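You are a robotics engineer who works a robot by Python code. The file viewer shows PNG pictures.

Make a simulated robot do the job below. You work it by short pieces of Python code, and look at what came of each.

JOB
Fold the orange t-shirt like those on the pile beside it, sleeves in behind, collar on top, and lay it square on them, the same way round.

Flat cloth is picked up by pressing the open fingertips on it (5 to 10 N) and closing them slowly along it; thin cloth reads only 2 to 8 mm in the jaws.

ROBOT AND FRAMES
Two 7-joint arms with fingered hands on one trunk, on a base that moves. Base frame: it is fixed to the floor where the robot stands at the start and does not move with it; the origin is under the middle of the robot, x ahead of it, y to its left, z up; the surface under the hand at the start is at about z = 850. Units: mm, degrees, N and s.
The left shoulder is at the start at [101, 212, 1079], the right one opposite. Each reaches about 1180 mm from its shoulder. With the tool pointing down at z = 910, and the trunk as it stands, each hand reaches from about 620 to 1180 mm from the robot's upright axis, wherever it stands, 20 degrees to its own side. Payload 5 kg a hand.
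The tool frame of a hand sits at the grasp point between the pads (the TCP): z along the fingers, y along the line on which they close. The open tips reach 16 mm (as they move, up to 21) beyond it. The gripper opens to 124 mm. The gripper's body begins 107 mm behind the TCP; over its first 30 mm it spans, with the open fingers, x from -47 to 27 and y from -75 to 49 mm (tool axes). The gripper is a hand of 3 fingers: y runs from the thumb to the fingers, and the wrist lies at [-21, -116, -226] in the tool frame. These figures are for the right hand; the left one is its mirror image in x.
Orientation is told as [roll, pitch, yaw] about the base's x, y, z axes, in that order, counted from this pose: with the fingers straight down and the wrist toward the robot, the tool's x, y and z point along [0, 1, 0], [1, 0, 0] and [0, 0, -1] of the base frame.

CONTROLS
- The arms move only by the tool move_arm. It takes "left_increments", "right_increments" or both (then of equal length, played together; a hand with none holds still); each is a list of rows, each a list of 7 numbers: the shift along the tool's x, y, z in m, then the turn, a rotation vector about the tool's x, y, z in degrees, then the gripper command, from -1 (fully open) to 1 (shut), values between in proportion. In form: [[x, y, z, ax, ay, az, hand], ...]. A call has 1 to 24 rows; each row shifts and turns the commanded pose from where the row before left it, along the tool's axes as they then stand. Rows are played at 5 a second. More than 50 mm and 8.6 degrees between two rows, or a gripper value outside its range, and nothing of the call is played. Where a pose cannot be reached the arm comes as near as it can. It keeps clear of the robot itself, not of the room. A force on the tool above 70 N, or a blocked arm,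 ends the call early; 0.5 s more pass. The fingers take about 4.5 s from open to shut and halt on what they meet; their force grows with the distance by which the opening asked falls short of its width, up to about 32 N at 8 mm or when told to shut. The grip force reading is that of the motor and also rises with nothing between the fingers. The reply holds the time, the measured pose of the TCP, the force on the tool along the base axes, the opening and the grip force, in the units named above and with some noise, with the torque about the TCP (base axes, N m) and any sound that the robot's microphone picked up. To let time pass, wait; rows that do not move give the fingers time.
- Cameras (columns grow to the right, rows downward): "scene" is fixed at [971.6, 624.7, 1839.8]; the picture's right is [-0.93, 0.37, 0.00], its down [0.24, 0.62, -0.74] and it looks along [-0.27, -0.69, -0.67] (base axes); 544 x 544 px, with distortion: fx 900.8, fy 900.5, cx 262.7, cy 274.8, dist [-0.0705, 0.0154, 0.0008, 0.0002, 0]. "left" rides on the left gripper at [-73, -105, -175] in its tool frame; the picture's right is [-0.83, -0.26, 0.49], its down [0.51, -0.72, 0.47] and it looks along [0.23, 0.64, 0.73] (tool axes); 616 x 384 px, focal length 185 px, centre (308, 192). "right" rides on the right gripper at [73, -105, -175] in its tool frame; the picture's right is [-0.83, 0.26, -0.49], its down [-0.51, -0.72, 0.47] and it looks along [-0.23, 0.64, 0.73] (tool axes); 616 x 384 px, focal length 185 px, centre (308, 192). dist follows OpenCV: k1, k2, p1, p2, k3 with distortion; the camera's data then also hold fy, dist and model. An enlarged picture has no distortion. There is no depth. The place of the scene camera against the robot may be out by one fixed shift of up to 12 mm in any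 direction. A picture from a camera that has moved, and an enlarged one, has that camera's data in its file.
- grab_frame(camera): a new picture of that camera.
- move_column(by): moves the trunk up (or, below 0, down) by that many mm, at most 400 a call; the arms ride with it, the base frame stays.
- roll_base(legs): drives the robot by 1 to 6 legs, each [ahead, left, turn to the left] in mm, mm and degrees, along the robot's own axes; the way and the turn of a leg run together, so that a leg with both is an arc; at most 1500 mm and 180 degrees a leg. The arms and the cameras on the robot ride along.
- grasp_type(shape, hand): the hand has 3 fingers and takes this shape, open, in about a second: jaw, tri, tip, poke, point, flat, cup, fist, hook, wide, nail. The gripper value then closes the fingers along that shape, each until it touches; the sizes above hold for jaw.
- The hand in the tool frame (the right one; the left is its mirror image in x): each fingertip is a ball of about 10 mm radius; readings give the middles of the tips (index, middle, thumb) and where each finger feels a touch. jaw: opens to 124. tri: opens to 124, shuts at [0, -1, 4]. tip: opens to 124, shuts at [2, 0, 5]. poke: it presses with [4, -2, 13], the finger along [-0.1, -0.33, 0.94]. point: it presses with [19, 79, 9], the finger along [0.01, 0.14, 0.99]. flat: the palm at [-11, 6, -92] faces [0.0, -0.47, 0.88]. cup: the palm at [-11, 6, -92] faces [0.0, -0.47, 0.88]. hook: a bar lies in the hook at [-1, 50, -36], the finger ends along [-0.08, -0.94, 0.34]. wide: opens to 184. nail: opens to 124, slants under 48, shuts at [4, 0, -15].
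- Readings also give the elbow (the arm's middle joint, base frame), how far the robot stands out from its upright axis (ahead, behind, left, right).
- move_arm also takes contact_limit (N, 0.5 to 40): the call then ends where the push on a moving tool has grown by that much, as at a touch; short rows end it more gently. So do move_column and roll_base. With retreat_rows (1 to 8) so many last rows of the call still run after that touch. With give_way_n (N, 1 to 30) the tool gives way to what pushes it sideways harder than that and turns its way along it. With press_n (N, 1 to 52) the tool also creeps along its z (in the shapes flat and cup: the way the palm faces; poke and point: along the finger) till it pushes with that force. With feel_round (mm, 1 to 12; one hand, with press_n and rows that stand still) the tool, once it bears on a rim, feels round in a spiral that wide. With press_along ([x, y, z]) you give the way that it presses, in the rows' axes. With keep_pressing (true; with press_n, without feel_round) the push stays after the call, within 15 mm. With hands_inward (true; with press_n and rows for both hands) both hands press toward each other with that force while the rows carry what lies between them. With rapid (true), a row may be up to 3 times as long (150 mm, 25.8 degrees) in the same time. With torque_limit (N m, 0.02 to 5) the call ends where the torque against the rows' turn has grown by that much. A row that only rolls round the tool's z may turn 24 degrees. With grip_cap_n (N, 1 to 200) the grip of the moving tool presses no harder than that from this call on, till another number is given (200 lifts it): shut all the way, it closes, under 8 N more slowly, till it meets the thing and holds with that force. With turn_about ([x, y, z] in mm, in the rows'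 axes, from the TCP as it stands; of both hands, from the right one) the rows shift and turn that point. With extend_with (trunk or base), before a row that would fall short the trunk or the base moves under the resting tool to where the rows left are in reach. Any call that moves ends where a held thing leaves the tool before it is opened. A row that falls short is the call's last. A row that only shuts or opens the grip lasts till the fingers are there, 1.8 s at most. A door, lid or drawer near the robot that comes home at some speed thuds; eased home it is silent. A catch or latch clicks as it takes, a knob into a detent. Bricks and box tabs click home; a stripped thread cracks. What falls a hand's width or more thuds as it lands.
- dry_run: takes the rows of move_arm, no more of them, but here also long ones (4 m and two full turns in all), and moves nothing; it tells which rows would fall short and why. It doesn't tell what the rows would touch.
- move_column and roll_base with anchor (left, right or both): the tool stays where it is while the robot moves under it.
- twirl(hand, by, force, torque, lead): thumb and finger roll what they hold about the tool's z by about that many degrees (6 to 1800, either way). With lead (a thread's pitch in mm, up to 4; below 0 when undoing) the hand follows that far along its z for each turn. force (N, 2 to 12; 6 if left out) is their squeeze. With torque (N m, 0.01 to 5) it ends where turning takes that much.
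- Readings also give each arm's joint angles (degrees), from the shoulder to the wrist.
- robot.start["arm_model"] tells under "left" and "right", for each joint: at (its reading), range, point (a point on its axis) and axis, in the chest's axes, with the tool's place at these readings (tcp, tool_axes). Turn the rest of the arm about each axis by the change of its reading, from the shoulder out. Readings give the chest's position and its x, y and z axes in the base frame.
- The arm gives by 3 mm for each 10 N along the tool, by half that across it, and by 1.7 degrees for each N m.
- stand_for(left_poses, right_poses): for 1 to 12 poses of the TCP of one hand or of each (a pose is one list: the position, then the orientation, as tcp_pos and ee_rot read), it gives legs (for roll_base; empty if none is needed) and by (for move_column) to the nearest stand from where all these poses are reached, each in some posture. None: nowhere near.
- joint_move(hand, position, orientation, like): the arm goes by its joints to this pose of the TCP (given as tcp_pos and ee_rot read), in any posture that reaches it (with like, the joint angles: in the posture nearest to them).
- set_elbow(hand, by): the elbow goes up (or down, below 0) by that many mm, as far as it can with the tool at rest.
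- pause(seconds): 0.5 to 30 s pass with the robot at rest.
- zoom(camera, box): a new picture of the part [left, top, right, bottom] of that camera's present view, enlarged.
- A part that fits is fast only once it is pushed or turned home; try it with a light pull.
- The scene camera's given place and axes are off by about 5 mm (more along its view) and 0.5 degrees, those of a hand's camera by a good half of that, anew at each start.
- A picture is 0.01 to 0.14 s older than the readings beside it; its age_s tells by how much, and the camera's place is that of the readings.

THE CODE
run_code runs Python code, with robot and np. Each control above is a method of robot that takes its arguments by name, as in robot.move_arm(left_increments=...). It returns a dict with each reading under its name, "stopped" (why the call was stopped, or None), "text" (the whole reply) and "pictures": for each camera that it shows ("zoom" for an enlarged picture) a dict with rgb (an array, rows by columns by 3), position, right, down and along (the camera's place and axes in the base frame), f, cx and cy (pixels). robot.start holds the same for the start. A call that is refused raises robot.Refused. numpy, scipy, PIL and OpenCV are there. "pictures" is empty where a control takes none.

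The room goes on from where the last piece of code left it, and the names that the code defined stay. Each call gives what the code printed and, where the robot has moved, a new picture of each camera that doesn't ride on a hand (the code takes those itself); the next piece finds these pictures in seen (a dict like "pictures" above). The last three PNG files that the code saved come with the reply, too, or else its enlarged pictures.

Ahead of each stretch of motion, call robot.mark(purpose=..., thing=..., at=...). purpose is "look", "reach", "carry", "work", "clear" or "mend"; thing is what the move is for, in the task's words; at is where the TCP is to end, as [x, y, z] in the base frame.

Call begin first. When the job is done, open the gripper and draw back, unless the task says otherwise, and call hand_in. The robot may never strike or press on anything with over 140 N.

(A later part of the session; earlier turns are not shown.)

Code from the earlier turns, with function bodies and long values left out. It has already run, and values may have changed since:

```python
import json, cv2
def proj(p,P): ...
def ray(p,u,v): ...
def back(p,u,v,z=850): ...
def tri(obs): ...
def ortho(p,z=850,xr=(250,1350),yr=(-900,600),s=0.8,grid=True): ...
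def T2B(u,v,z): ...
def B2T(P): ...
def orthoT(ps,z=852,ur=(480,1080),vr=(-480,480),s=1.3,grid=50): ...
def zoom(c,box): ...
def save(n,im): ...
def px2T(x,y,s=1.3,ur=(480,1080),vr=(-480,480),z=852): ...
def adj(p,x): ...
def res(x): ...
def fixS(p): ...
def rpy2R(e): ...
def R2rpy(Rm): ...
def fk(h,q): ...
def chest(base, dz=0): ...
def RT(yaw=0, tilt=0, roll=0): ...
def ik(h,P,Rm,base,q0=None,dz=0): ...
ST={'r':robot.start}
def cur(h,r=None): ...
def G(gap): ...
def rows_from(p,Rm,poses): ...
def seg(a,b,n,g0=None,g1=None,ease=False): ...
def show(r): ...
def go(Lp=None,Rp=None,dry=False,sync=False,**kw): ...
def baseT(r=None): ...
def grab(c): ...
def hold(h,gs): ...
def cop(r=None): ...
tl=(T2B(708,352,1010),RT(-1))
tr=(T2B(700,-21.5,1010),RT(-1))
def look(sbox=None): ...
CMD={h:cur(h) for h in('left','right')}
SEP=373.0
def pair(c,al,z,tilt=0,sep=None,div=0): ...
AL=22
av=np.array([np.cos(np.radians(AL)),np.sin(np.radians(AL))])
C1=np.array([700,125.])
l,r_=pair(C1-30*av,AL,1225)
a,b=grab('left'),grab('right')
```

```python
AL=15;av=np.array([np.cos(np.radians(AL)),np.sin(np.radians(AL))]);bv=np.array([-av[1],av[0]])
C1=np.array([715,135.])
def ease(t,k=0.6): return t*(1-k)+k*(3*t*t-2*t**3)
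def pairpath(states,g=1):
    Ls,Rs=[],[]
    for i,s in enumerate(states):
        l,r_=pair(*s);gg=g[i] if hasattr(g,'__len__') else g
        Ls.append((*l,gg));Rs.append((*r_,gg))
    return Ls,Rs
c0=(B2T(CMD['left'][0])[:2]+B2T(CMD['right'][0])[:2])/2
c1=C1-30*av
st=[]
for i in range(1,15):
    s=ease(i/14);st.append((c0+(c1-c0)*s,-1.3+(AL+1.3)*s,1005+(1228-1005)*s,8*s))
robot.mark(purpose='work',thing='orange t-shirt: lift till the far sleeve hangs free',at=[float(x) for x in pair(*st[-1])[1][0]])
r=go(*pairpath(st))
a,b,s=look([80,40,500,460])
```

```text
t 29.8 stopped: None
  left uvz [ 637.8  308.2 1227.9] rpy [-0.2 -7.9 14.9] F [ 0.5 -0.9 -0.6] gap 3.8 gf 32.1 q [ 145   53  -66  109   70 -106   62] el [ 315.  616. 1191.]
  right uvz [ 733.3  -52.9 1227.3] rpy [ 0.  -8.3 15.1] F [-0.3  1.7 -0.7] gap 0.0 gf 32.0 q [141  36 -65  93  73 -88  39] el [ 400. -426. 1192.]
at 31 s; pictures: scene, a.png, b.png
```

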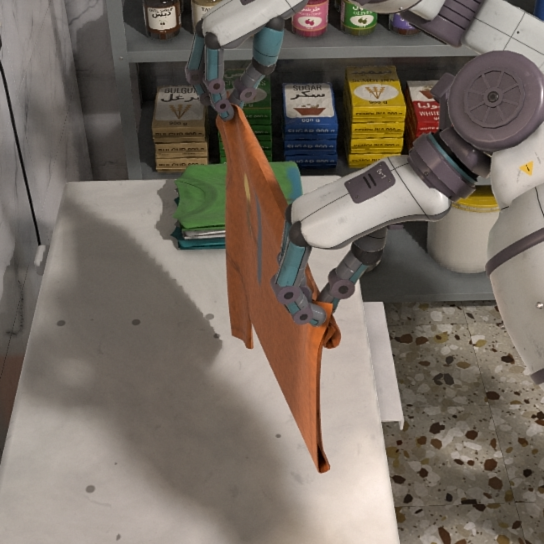

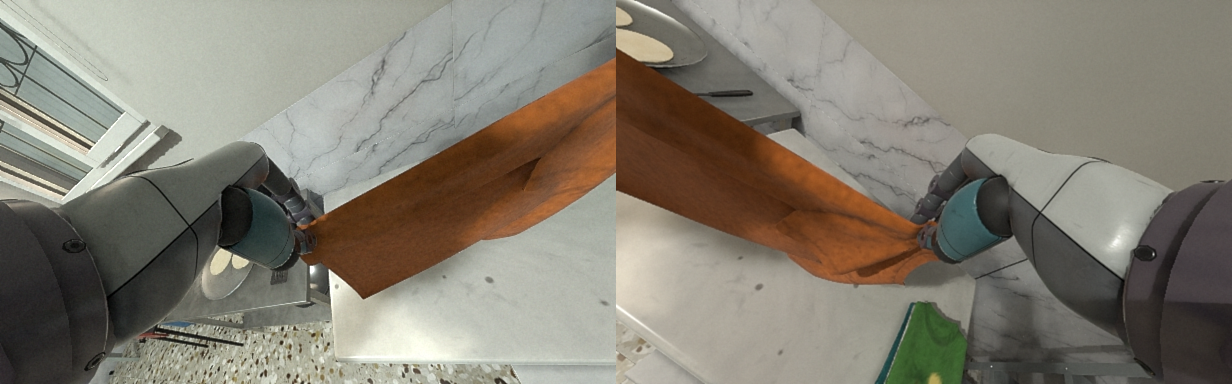

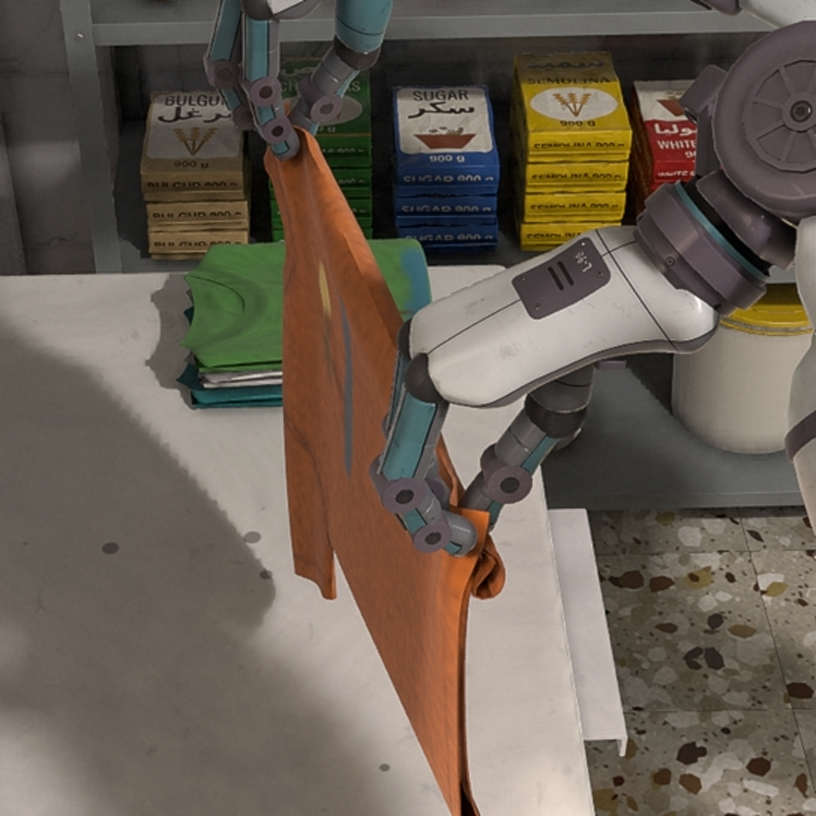

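```python
Sx=grab('scene')
def AB(P): t=B2T(P);return np.array([(t[:2]-C1)@av,(t[:2]-C1)@bv,t[2]])
def onplane_a(p,u,v,a0):
    d=ray(p,u,v);o=AB(p['position']);e=AB(p['position']+d)-o;return o+e*(a0-o[0])/e[0]
X,e=tri([(Sx,324,472),(a,364,298)]);print('hem corner',AB(X).round(),e)
print('hands',AB(cur('left')[0]).round(),AB(cur('right')[0]).round())
for n,u,v in(('sleeve tip',232,336),('cuff low',249,349),('armpit',251,320),('hem',324,472)):
    print(n,onplane_a(Sx,u,v,-28).round())
zl=zoom('left',[270,190,430,310]);zr=zoom('right',[140,180,340,310]);zs=fixS(zoom('scene',[280,280,370,370]))
save('a',np.hstack([zl['rgb'],zr['rgb']]));save('b',zs['rgb'])
```

```text
hem corner [-43. 211. 977.] [2.4, 2.4]
hands [ -30.  187. 1228.] [ -31. -186. 1227.]
sleeve tip [ -28. -208.  788.]
cuff low [-28. -92. 877.]
armpit [-28. -76. 952.]
hem [ -28.  244. 1028.]
at 31 s; pictures: a.png, b.png
```

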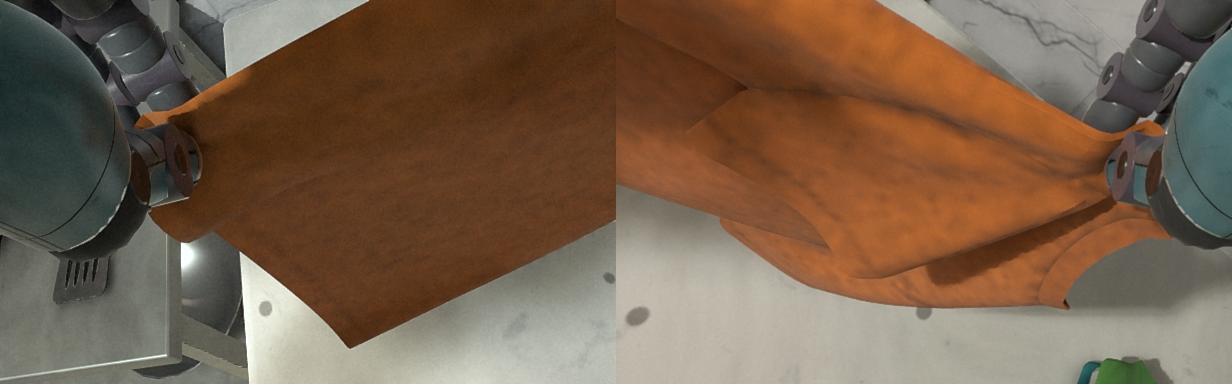

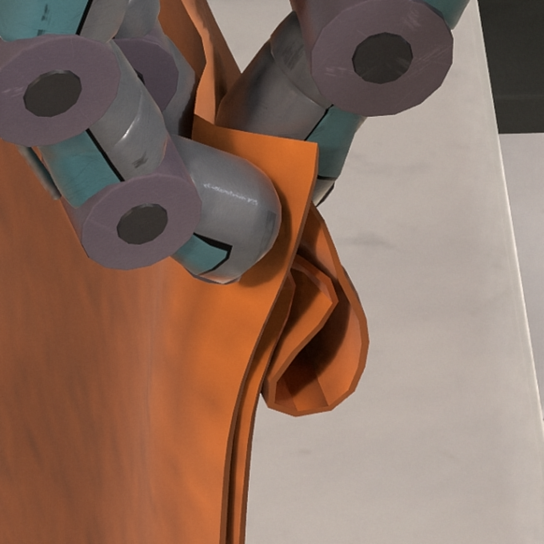

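```python
from scipy.interpolate import PchipInterpolator
def spline(W,n,k=0.5,w=None):
    W=np.array(W,float);d=np.r_[0,np.cumsum(np.linalg.norm(np.diff(W[:,:w or 2],axis=0),axis=1))]
    f=PchipInterpolator(d/d[-1],W);return np.array([f(ease(i/n,k)) for i in range(1,n+1)])
pts=spline([(-30,1228,8),(0,1197,6),(70,1160,3),(150,1100,0),(235,1032,0)],20)
st=[(C1+a_*av,AL,z,t) for a_,z,t in pts]
robot.mark(purpose='work',thing='orange t-shirt: lay the far sleeve and side down',at=[float(x) for x in pair(*st[-1])[1][0]])
r=go(*pairpath(st))
a,b,s=look([0,160,384,544])
```

```text
t 35.4 stopped: None
  left uvz [ 894.5  376.2 1032.5] rpy [-0.2 -0.1 14.9] F [-0.  -0.8 -0.1] gap 3.8 gf 32.1 q [130  42 -73  72  61 -82  43] el [ 398.  547. 1115.]
  right uvz [ 990.4   16.2 1032.9] rpy [-0.4 -0.3 15.3] F [-0.4  0.6 -0.4] gap 0.0 gf 31.8 q [132   7 -71  36  69 -70  12] el [ 487. -197. 1142.]
at 36 s; pictures: scene, a.png, b.png
```

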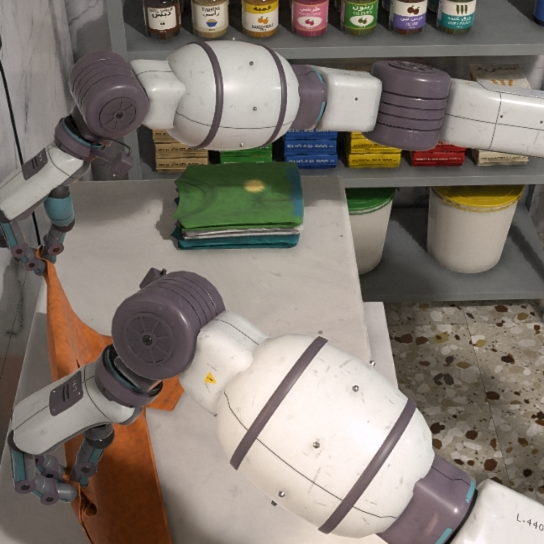

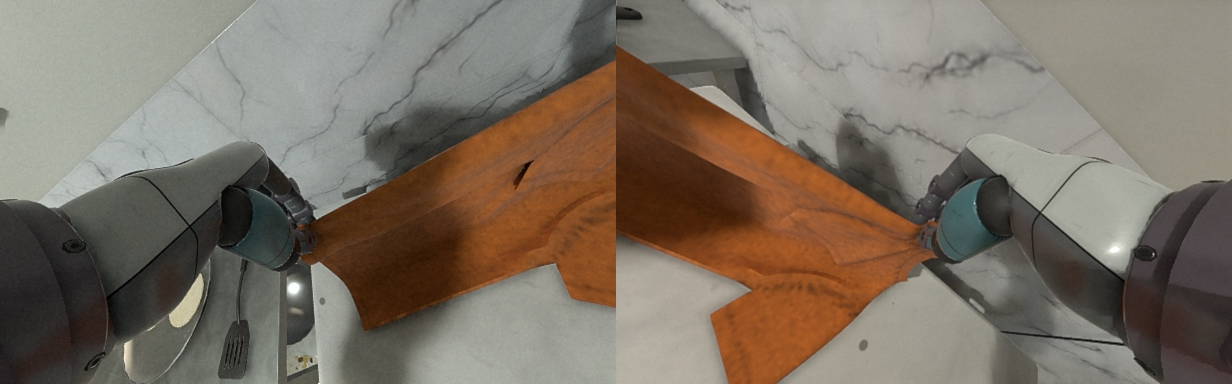

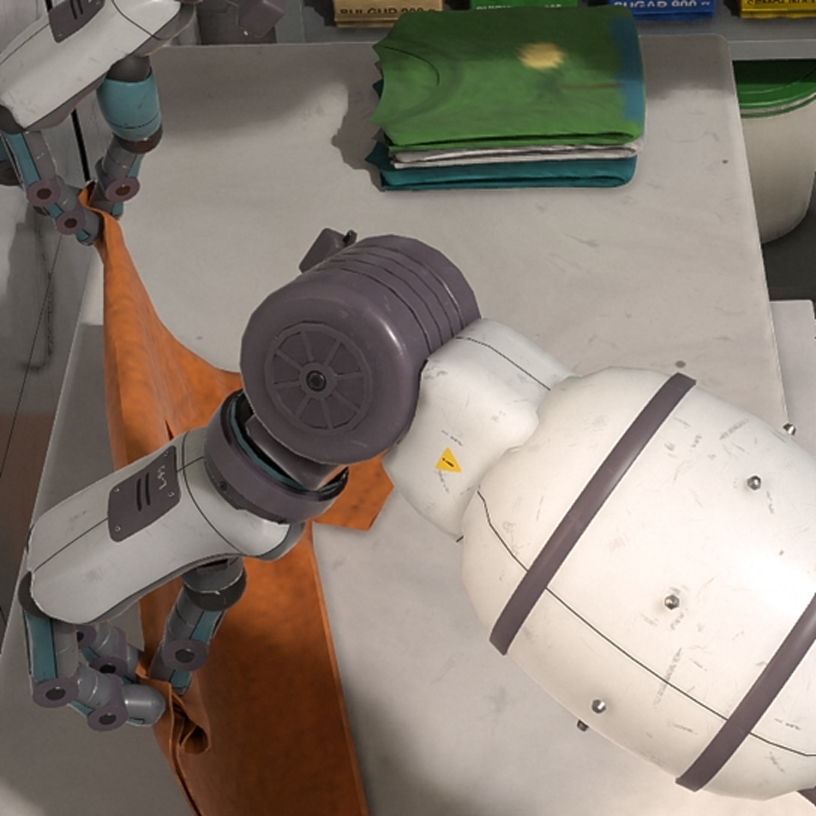

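```python
def orthoG(ps,O,ea,z,ar,br,s=2.0,grid=20):
    ea=np.asarray(ea,float);eb=np.array([-ea[1],ea[0]])
    if isinstance(ps,dict): ps=[ps]
    H=int((ar[1]-ar[0])*s);W=int((br[1]-br[0])*s)
    aa=ar[1]-np.arange(H)/s; bb=br[1]-np.arange(W)/s
    P=T2B(*O,z)+aa[:,None,None]*T2B(*ea,0)+bb[None,:,None]*T2B(*eb,0)
    im=np.zeros((H,W,3),np.uint8)
    for p in ps:
        uv=proj(p,P).astype(np.float32); h,w=p['rgb'].shape[:2]
        m=(uv[...,0]>0)&(uv[...,0]<w-1)&(uv[...,1]>0)&(uv[...,1]<h-1)
        t=cv2.remap(p['rgb'],uv[...,0],uv[...,1],cv2.INTER_CUBIC); im[m]=t[m]
    o=im.copy()
    A_=range(int(np.ceil(ar[0]/grid))*grid,ar[1],grid);B_=range(int(np.ceil(br[0]/grid))*grid,br[1],grid)
    for x in A_: cv2.line(o,(0,int(round((ar[1]-x)*s))),(W,int(round((ar[1]-x)*s))),(0,255,255),1)
    for y in B_: cv2.line(o,(int(round((br[1]-y)*s)),0),(int(round((br[1]-y)*s)),H),(0,255,255),1)
    im=cv2.addWeighted(im,0.78,o,0.22,0)
    for x in A_: cv2.putText(im,str(x),(2,int((ar[1]-x)*s)-2),0,0.38,(255,0,255),1)
    for y in B_: cv2.putText(im,str(y),(int((br[1]-y)*s)+2,12),0,0.33,(255,0,255),1)
    return im
zl=zoom('left',[300,150,616,350]);zr=zoom('right',[0,170,340,384])
save('a',orthoG([a,zl],C1,av,853,(-40,260),(-260,260)));save('b',orthoG([b,zr],C1,av,853,(-40,260),(-260,260)))
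```

```text
at 36 s; pictures: a.png, b.png
```

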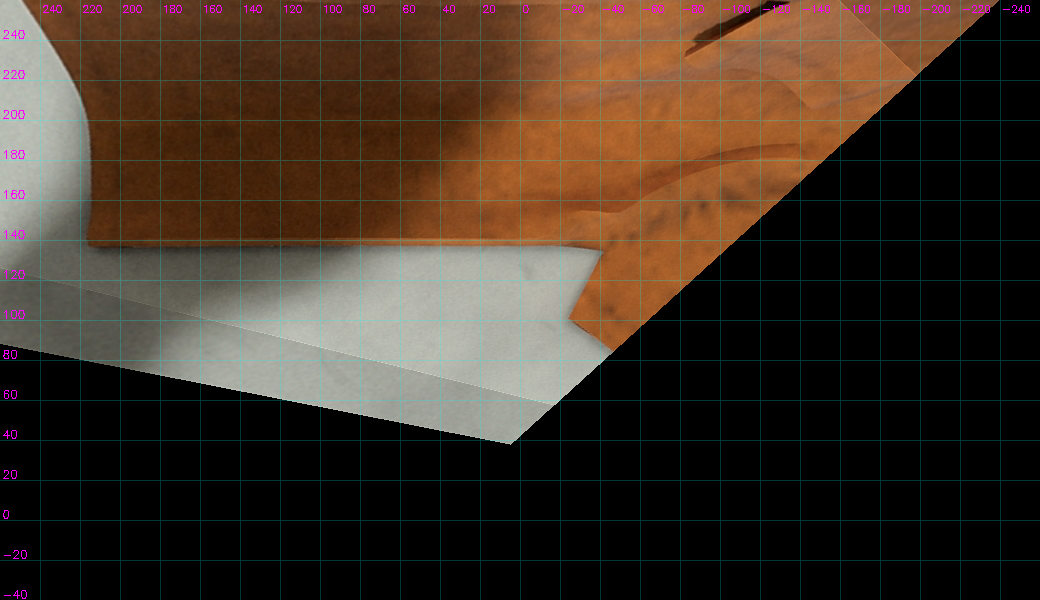

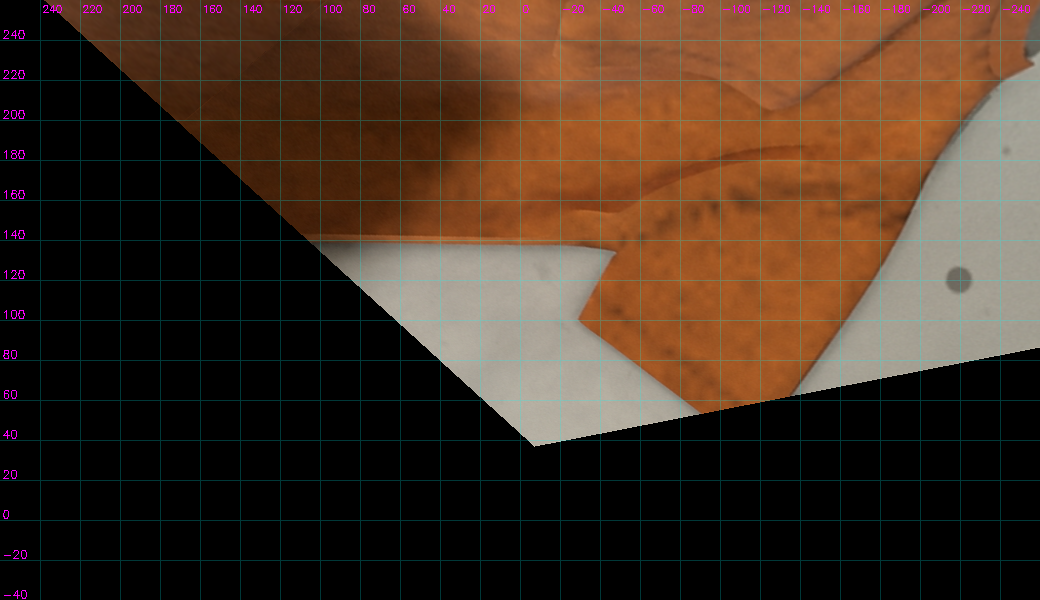

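```python
pts=spline([(235,1032,0),(205,1027,0),(165,995,6),(120,952,14)],14)
st=[(C1+a_*av,AL,z,t) for a_,z,t in pts]
robot.mark(purpose='work',thing='orange t-shirt: fold the front panel over, sleeves behind',at=[float(x) for x in pair(C1+47*av,AL,875)[1][0]])
r=go(*pairpath(st))
a,b,s=look([0,244,300,544])
zl=zoom('left',[300,120,616,340]);zr=zoom('right',[0,130,340,350]);save('c',np.hstack([zl['rgb'],zr['rgb']]))
```

```text
t 39.6 stopped: None
  left uvz [783.7 346.  952.1] rpy [  0.1 -14.2  14.8] F [ 0.6 -0.6  0. ] gap 3.8 gf 32.2 q [122  57 -76 107  44 -78  66] el [ 312.  636. 1064.]
  right uvz [880.5 -13.9 952.3] rpy [ -0.3 -14.4  15.4] F [ 0.1  1.7 -0.6] gap 0.0 gf 32.0 q [121  32 -74  87  52 -62  42] el [ 432. -398. 1049.]
at 40 s; pictures: scene, a.png, b.png, c.png
```

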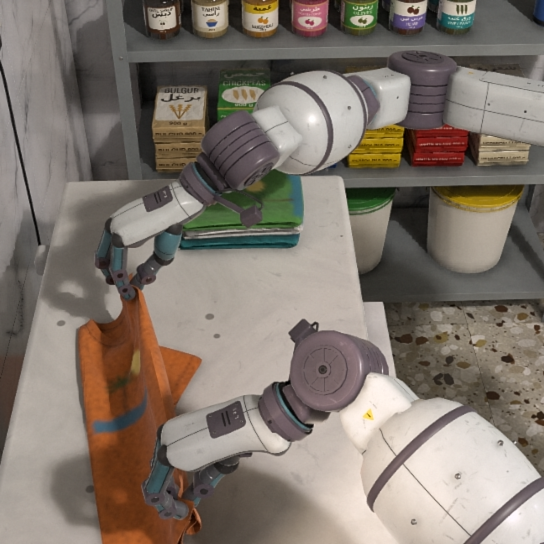

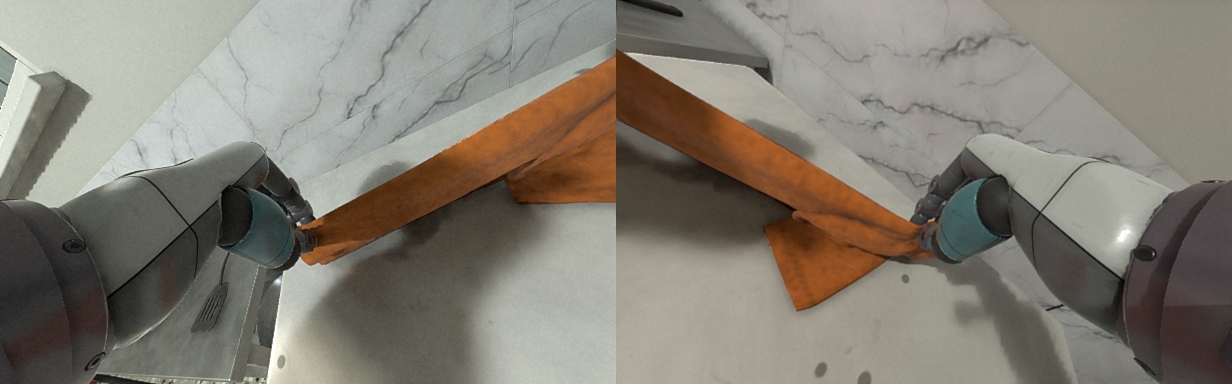

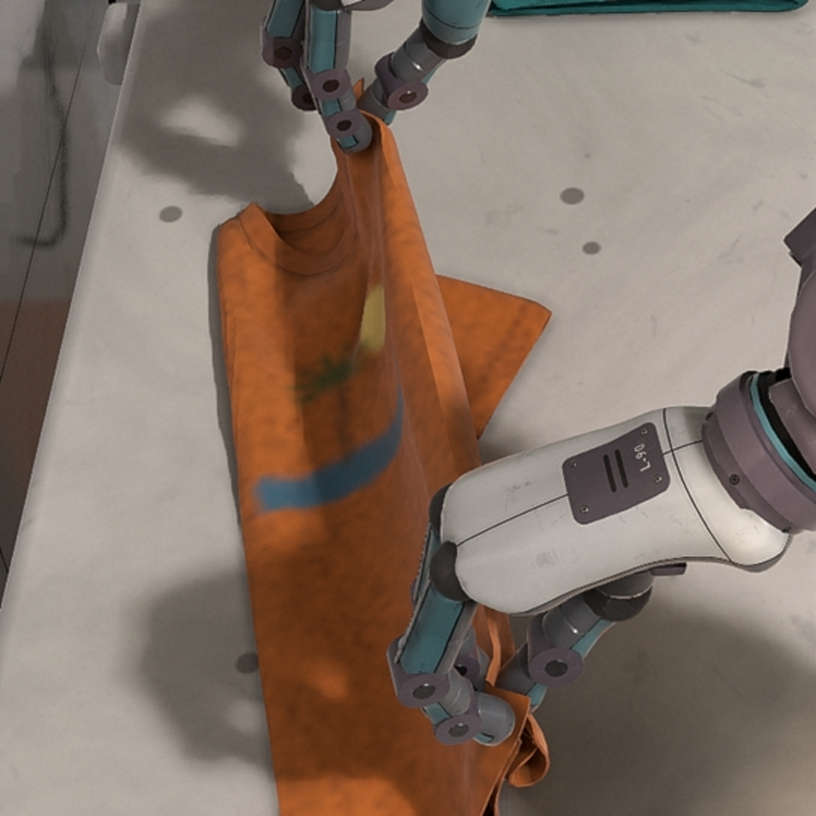

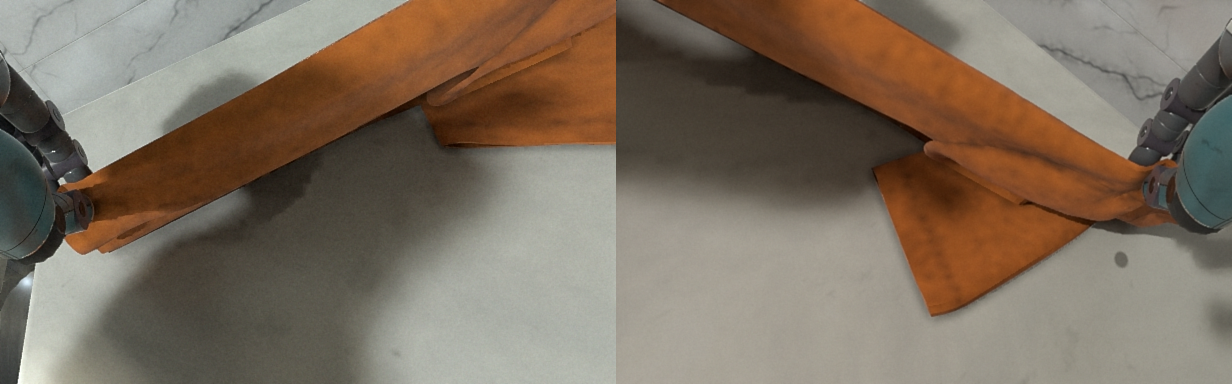

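```python
save('a',orthoG([s],C1,av,860,(-20,260),(-260,260)));save('b',orthoG([b,zr],C1,av,853,(-20,260),(-260,260)))
zz=zoom('left',[290,200,420,281]);save('c',zz['rgb'])
```

```text
at 40 s; pictures: a.png, b.png, c.png
```

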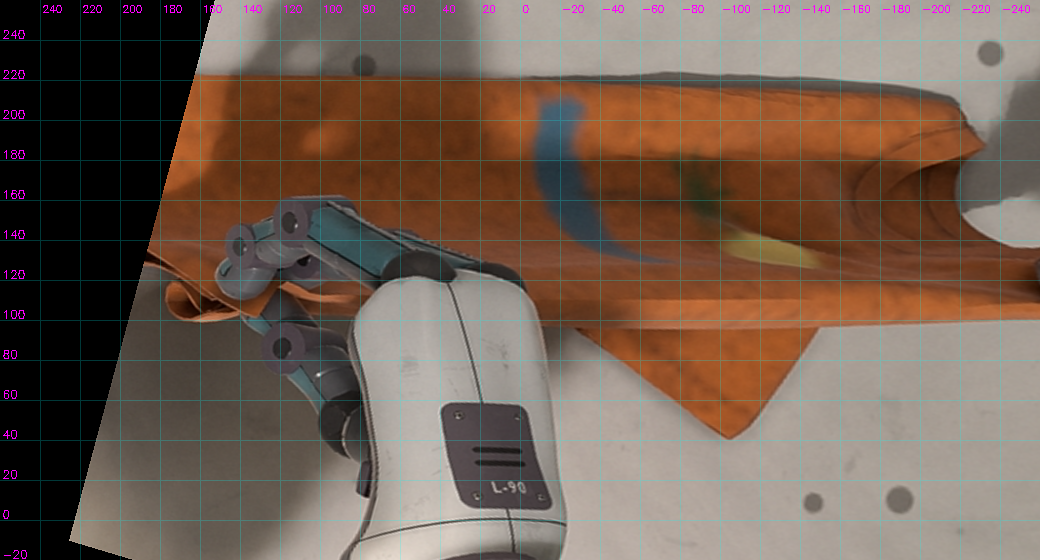

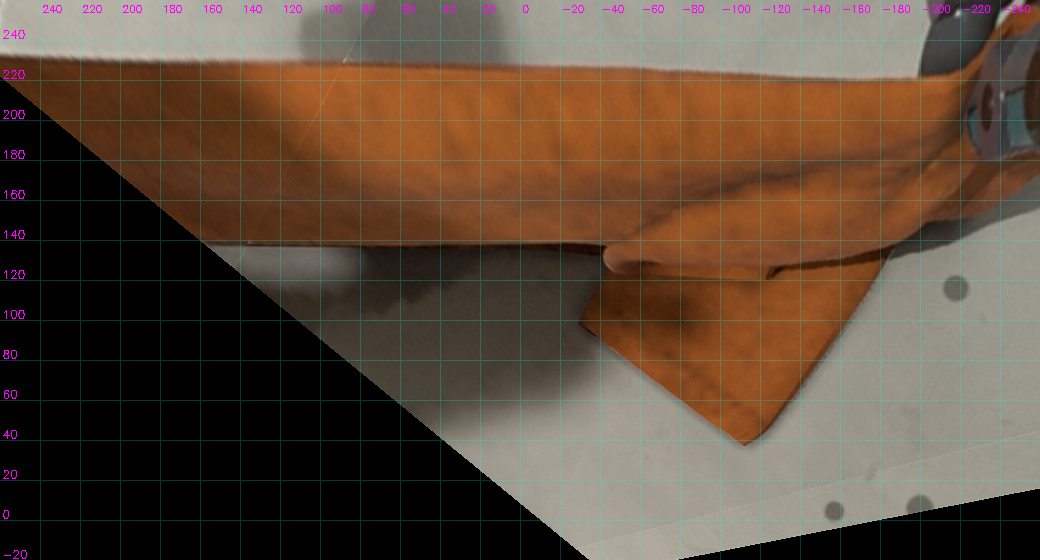

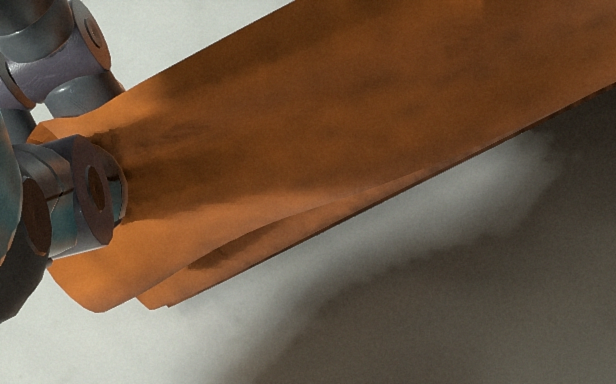

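```python
X,e=tri([(zl,572,43),(zr,409,204)]);print('tip',AB(X).round(),e)
X,e=tri([(zl,428,99),(zr,308,149)]);print('low corner',AB(X).round(),e)
z1_=zoom('left',[490,120,616,200]);z2_=zoom('right',[160,195,310,290]);save('a',np.hstack([z1_['rgb'],z2_['rgb']]))
z3_=zoom('scene',[65,280,175,390]);save('b',z3_['rgb'])
```

```text
tip [ 129. -128.  844.] [0.8, 0.8]
low corner [130. -44. 854.] [2.8, 2.8]
at 40 s; pictures: a.png, b.png
```

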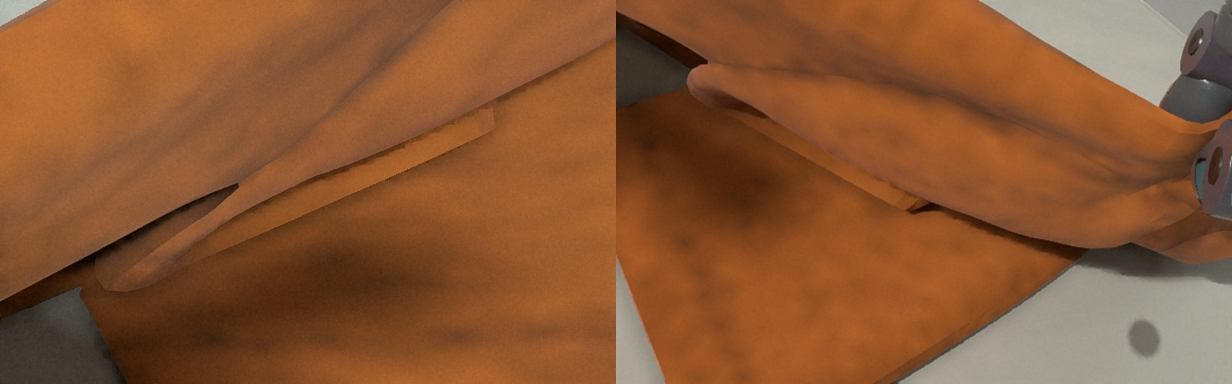

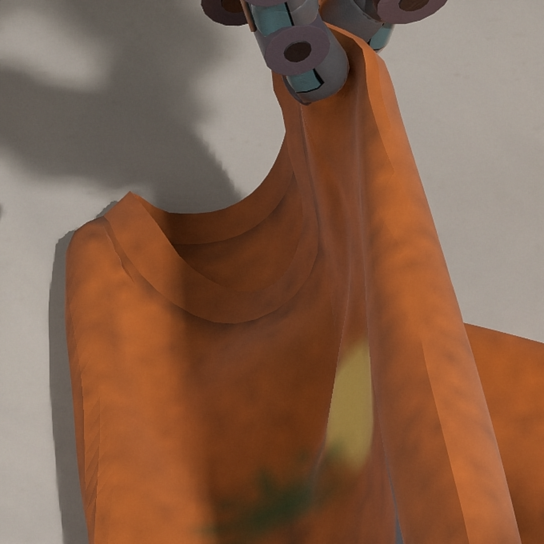

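```python
pts=spline([(120,952,14),(97,922,21),(66,894,27),(46,877,30)],10)
st=[(C1+a_*av,AL,z,t) for a_,z,t in pts]
r=go(*pairpath(st))
a,b,s=look([30,244,330,544])
save('c',orthoG([s],C1,av,862,(-20,260),(-260,260)))
```

```text
t 42.5 stopped: None
  left uvz [711.9 328.1 877.4] rpy [  0. -30.  15.] F [ 0.8 -0.4 -0.2] gap 3.8 gf 32.3 q [111  63 -81 125  15 -78  85] el [ 261.  666. 1020.]
  right uvz [808.6 -33.  877.3] rpy [ -0.2 -30.4  15.3] F [ 0.4  2.4 -1. ] gap 0.0 gf 32.4 q [107  44 -73 108  23 -54  61] el [ 362. -474.  964.]
at 43 s; pictures: scene, a.png, b.png, c.png
```

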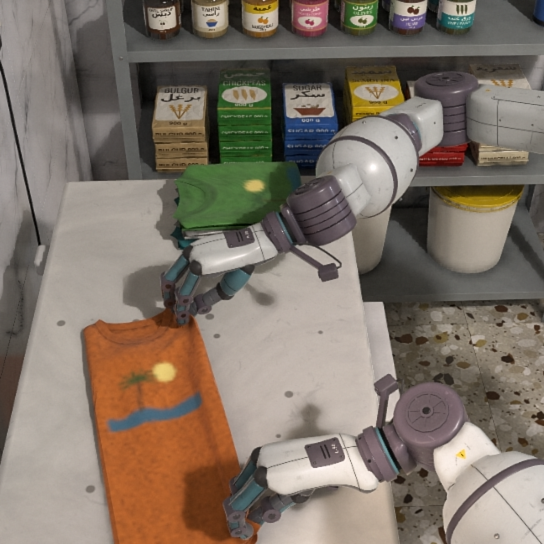

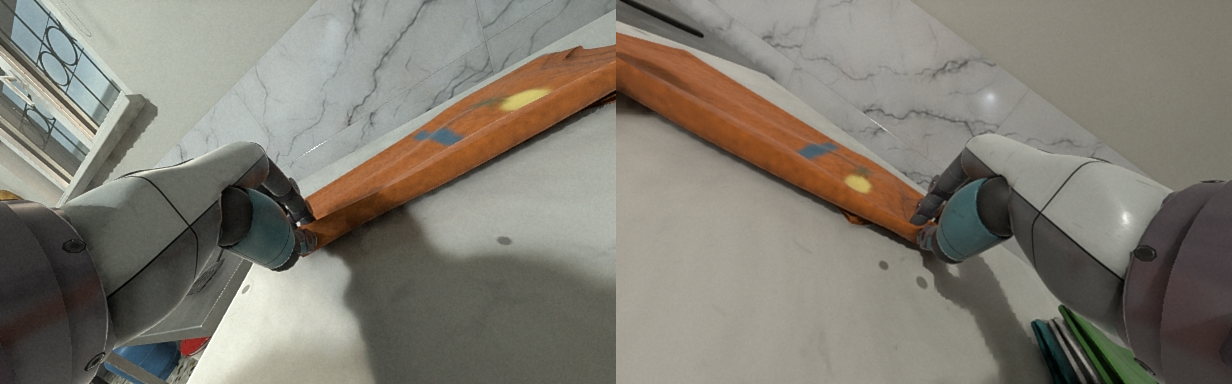

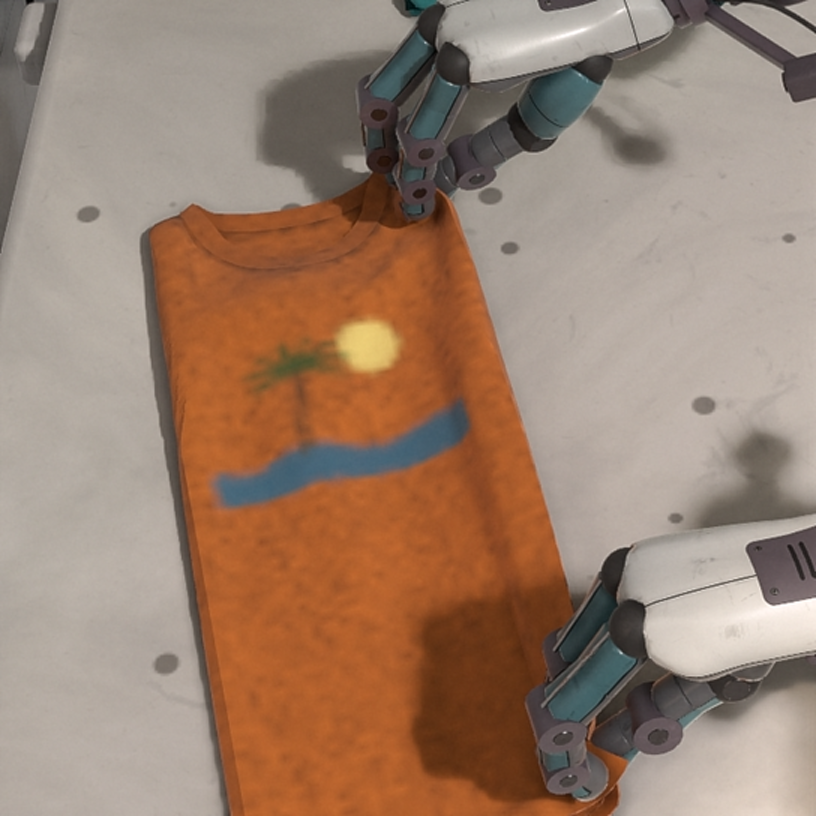

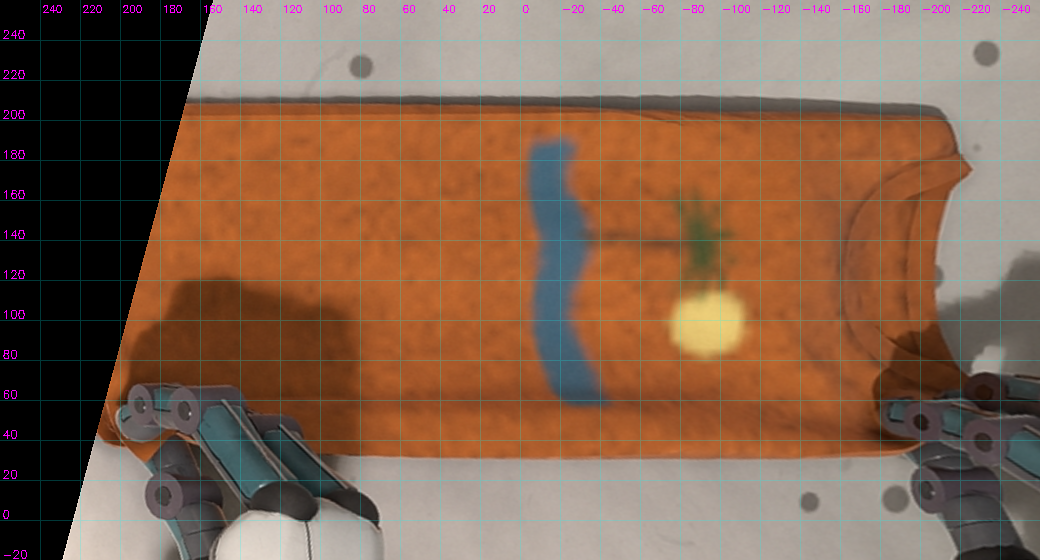

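```python
robot.mark(purpose='clear',thing='orange t-shirt',at=[float(x) for x in pair(C1+10*av,AL,935)[1][0]])
W=[(46,877,30,G(6)),(45,878,30,G(12)),(44,879,30,G(18)),(43,880,30,G(24)),(42,881,30,G(30)),(41,883,30,G(36)),(39,885,30,G(38)),(34,889,29,G(40)),(26,897,27,G(42)),(18,910,24,G(44)),(12,925,21,G(46)),(10,937,19,G(48))]
st=[(C1+a_*av,AL,z,t) for a_,z,t,g in W]
r=go(*pairpath(st,[w[3] for w in W]))
a,b,s=look([30,244,330,544])
save('c',orthoG([s],C1,av,862,(-20,260),(-260,260)))
```

```text
t 45.8 stopped: None
  left uvz [677.  318.7 937.3] rpy [ -0.2 -19.3  15.1] F [ 0.4  0.1 -0.1] gap 45.8 gf 0.0 q [118  64 -76 127  36 -84  77] el [ 265.  667. 1053.]
  right uvz [773.3 -42.5 936.3] rpy [ -0.2 -19.3  15.3] F [ 0.4  0.4 -0.9] gap 46.5 gf 0.1 q [116  44 -73 109  43 -64  54] el [ 372. -480. 1025.]
at 46 s; pictures: scene, a.png, b.png, c.png
```

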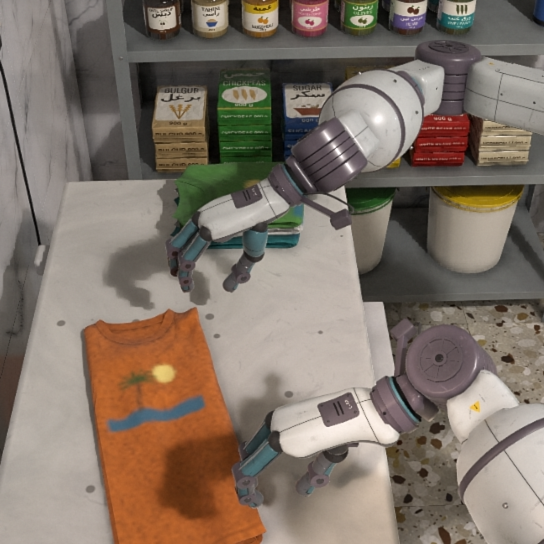

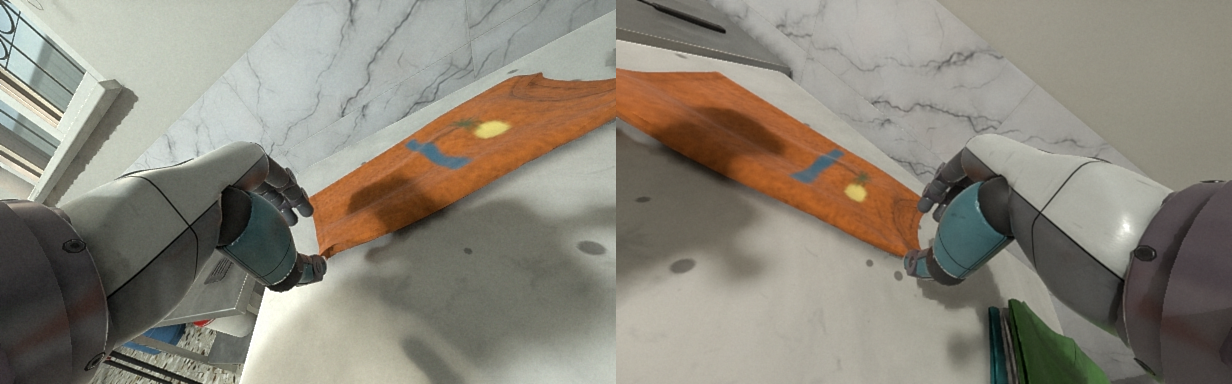

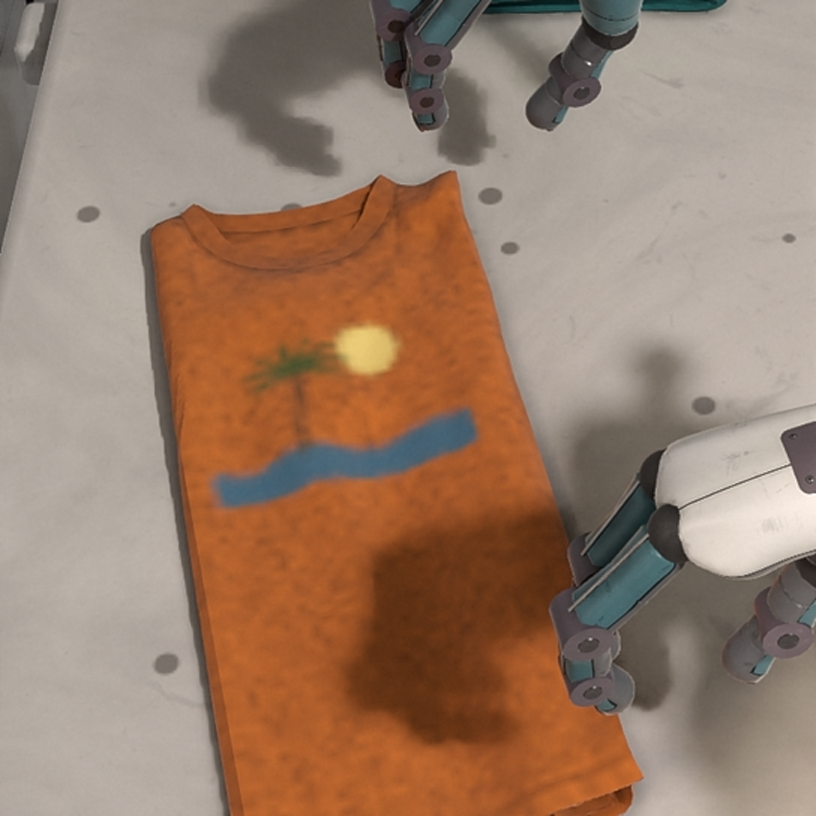

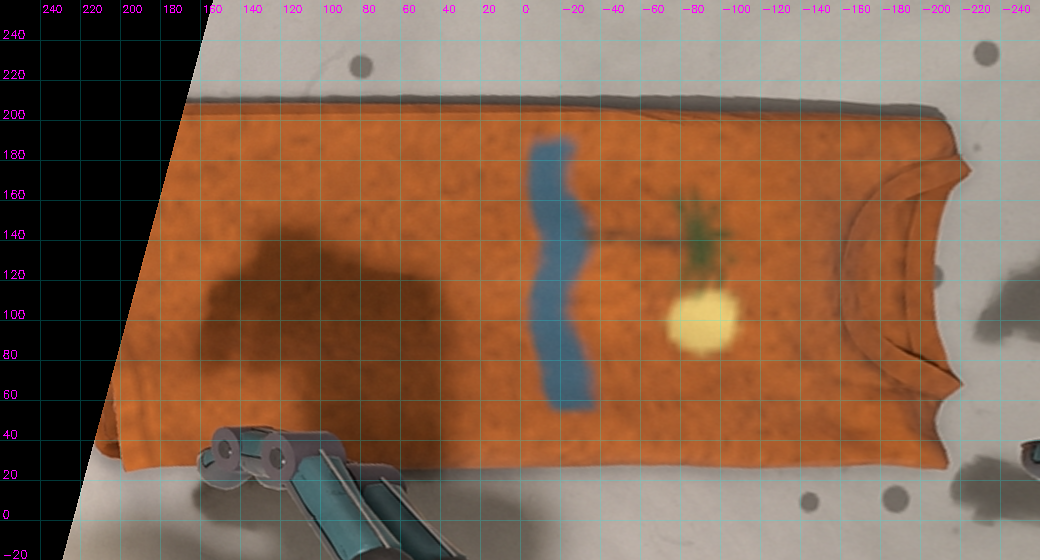

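```python
z1_=zoom('left',[300,160,440,270]);z2_=zoom('right',[170,150,330,270]);save('a',np.hstack([z1_['rgb'],z2_['rgb']]))
z3_=zoom('left',[380,60,616,230]);z4_=zoom('right',[0,50,240,220]);save('b',np.hstack([z3_['rgb'],z4_['rgb']]))
z5_=zoom('scene',[190,454,280,544]);z6_=zoom('scene',[130,280,230,380]);save('c',np.hstack([z5_['rgb'],z6_['rgb']]))
Sx=grab('scene')
for n,o in (('sun',[(Sx,164.5,373),(a,491,129),(b,239.5,193)]),):
    X,e=tri(o);print(n,AB(X).round(),e)
```

```text
sun [100. -90. 861.] [2.8, 4.4, 2.6]
at 46 s; pictures: a.png, b.png, c.png
```

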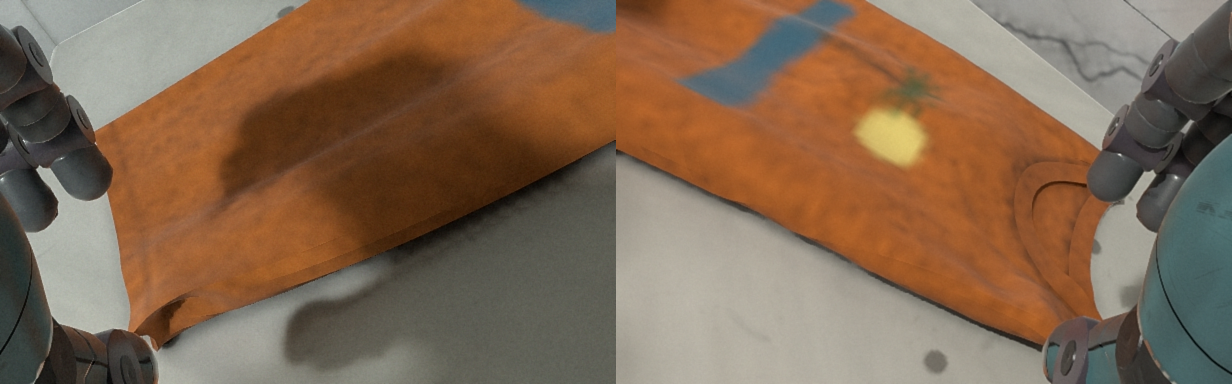

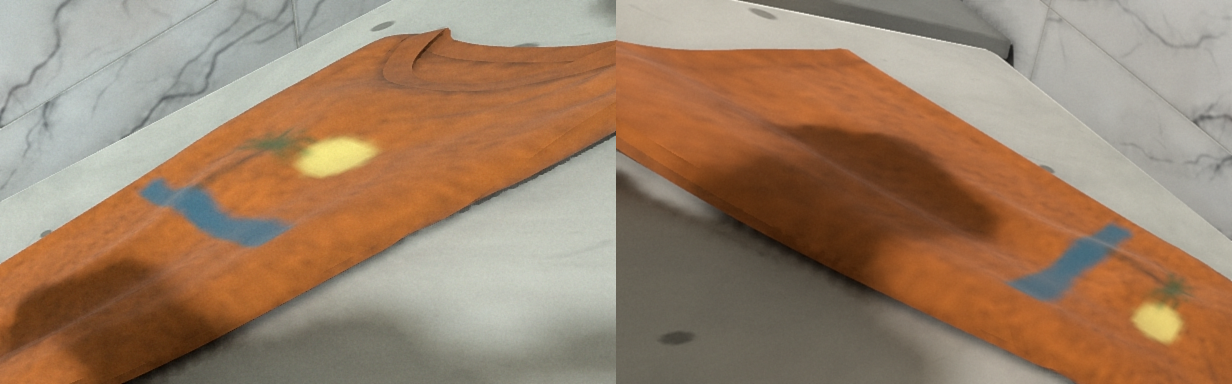

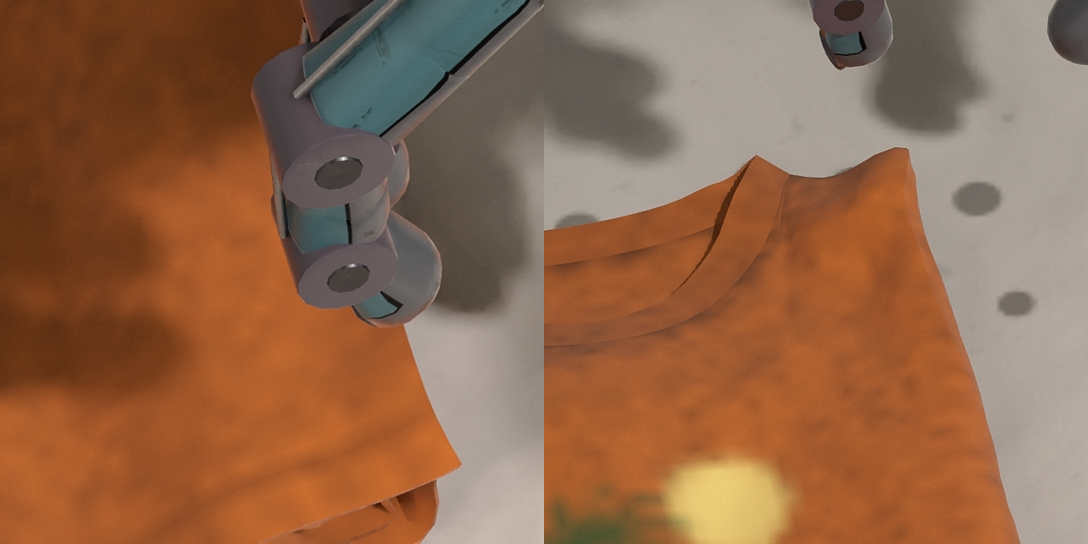

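```python
X,e=tri([(Sx,101,320),(a,541,73)]);print('far tip',AB(X).round(),e)
X,e=tri([(Sx,170.5,309),(a,616,75)]);print('near tip?',AB(X).round(),e)
CMD={h:cur(h) for h in('left','right')}
def ABp(a_,b_,z): return T2B(*(C1+a_*av+b_*bv),z)
def midposes(z,dv,ro,b0=-7,aL=184,aR=49,tilt=0):
    return (ABp(aL,b0,z),RT(AL-90-dv,tilt,-ro)),(ABp(aR,b0,z),RT(AL-90+dv,tilt,ro))
l,r_=midposes(865,6,8)
for h,p,cam in(('left',l,[-73,-105,-175]),('right',r_,[73,-105,-175])):
    q,e,m,el=ik(h,*p,baseT(),ST['r'][h+'_joint angles']);print(h,q.round(),round(e),round(m),el.round(),'cam',AB(p[0]+p[1]@np.array(cam)).round())
for dv,ro in((0,0),(6,8),(10,8),(18,0)):
    l,r_=midposes(930,dv,ro);l2,r2=midposes(865,dv,ro)
    print(dv,ro);go(seg(CMD['left'],l,16,G(60),G(60))+seg(l,l2,3,G(60),G(60)),seg(CMD['right'],r_,16,G(60),G(60))+seg(r_,r2,3,G(60),G(60)),dry=True)
```

```text
far tip [ 174. -226.  855.] [3.8, 3.8]
near tip? [  69. -197.  873.] [7.5, 7.5]
left [121.  13. -60.  24.  99. -91. -68.] 0 22 [ 488.  330. 1053.] cam [ 147.  102. 1048.]
right [ 138.    3. -106.   75.   76. -102.  140.] 0 13 [ 483. -161. 1166.] cam [  86.  102. 1048.]
0 0
left hand would fall short: row 16 (row 16: the arm would meet the other arm; short by 7.0 mm and 3.0 degrees; another posture of the arm reaches the last pose; with extend_with the robot looks for a place from which the rows are in reach)
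right hand would fall short: row 16 (row 16: the arm would meet the other arm; short by 11.0 mm and 5.0 degrees; another posture of the arm reaches the last pose; with extend_with the robot looks for a place from which the rows are in reach)
left fingertips at the last pose, as now bent (base frame): [[883.0, -195.0, 858.0], [908.0, -198.0, 858.0], [900.0, -129.0, 859.0]]
right fingertips at the last pose, as now bent (base frame): [[767.0, -182.0, 860.0], [743.0, -179.0, 860.0], [767.0, -114.0, 861.0]]
6 8
left hand would fall short: row 16 (row 16: the arm would meet the other arm; short by 9.0 mm and 3.0 degrees; another posture of the arm reaches the last pose; with extend_with the robot looks for a place from which the rows are in reach)
right hand would fall short: row 16 (row 16: the arm would meet the other arm; short by 7.0 mm and 3.0 degrees; another posture of the arm reaches the last pose; with extend_with the robot looks for a place from which the rows are in reach)
left fingertips at the last pose, as now bent (base frame): [[879.0, -193.0, 860.0], [903.0, -199.0, 856.0], [903.0, -130.0, 860.0]]
right fingertips at the last pose, as now bent (base frame): [[772.0, -181.0, 862.0], [748.0, -181.0, 858.0], [764.0, -114.0, 861.0]]
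10 8
left hand would fall short: row 16 (row 16: the arm would meet the other arm; short by 9.0 mm and 4.0 degrees; another posture of the arm reaches the last pose; with extend_with the robot looks for a place from which the rows are in reach)
right hand would fall short: row 16 (row 16: the arm would meet the other arm; short by 7.0 mm and 3.0 degrees; another posture of the arm reaches the last pose; with extend_with the robot looks for a place from which the rows are in reach)
left fingertips at the last pose, as now bent (base frame): [[878.0, -192.0, 860.0], [901.0, -199.0, 856.0], [905.0, -130.0, 860.0]]
right fingertips at the last pose, as now bent (base frame): [[774.0, -180.0, 861.0], [750.0, -182.0, 858.0], [761.0, -114.0, 861.0]]
18 0
left hand would fall short: row 15, 16 (row 15: the arm would meet the other arm; short by 7.0 mm and 3.0 degrees; another posture of the arm reaches the last pose; with extend_with the robot looks for a place from which the rows are in reach)
right hand would fall short: row 16 (row 16: the arm would meet the other arm; short by 6.0 mm and 3.0 degrees; another posture of the arm reaches the last pose; with extend_with the robot looks for a place from which the rows are in reach)
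left fingertips at the last pose, as now bent (base frame): [[874.0, -190.0, 859.0], [897.0, -200.0, 858.0], [910.0, -132.0, 860.0]]
right fingertips at the last pose, as now bent (base frame): [[778.0, -179.0, 860.0], [754.0, -184.0, 860.0], [756.0, -115.0, 861.0]]
at 46 s; pictures: scene
```

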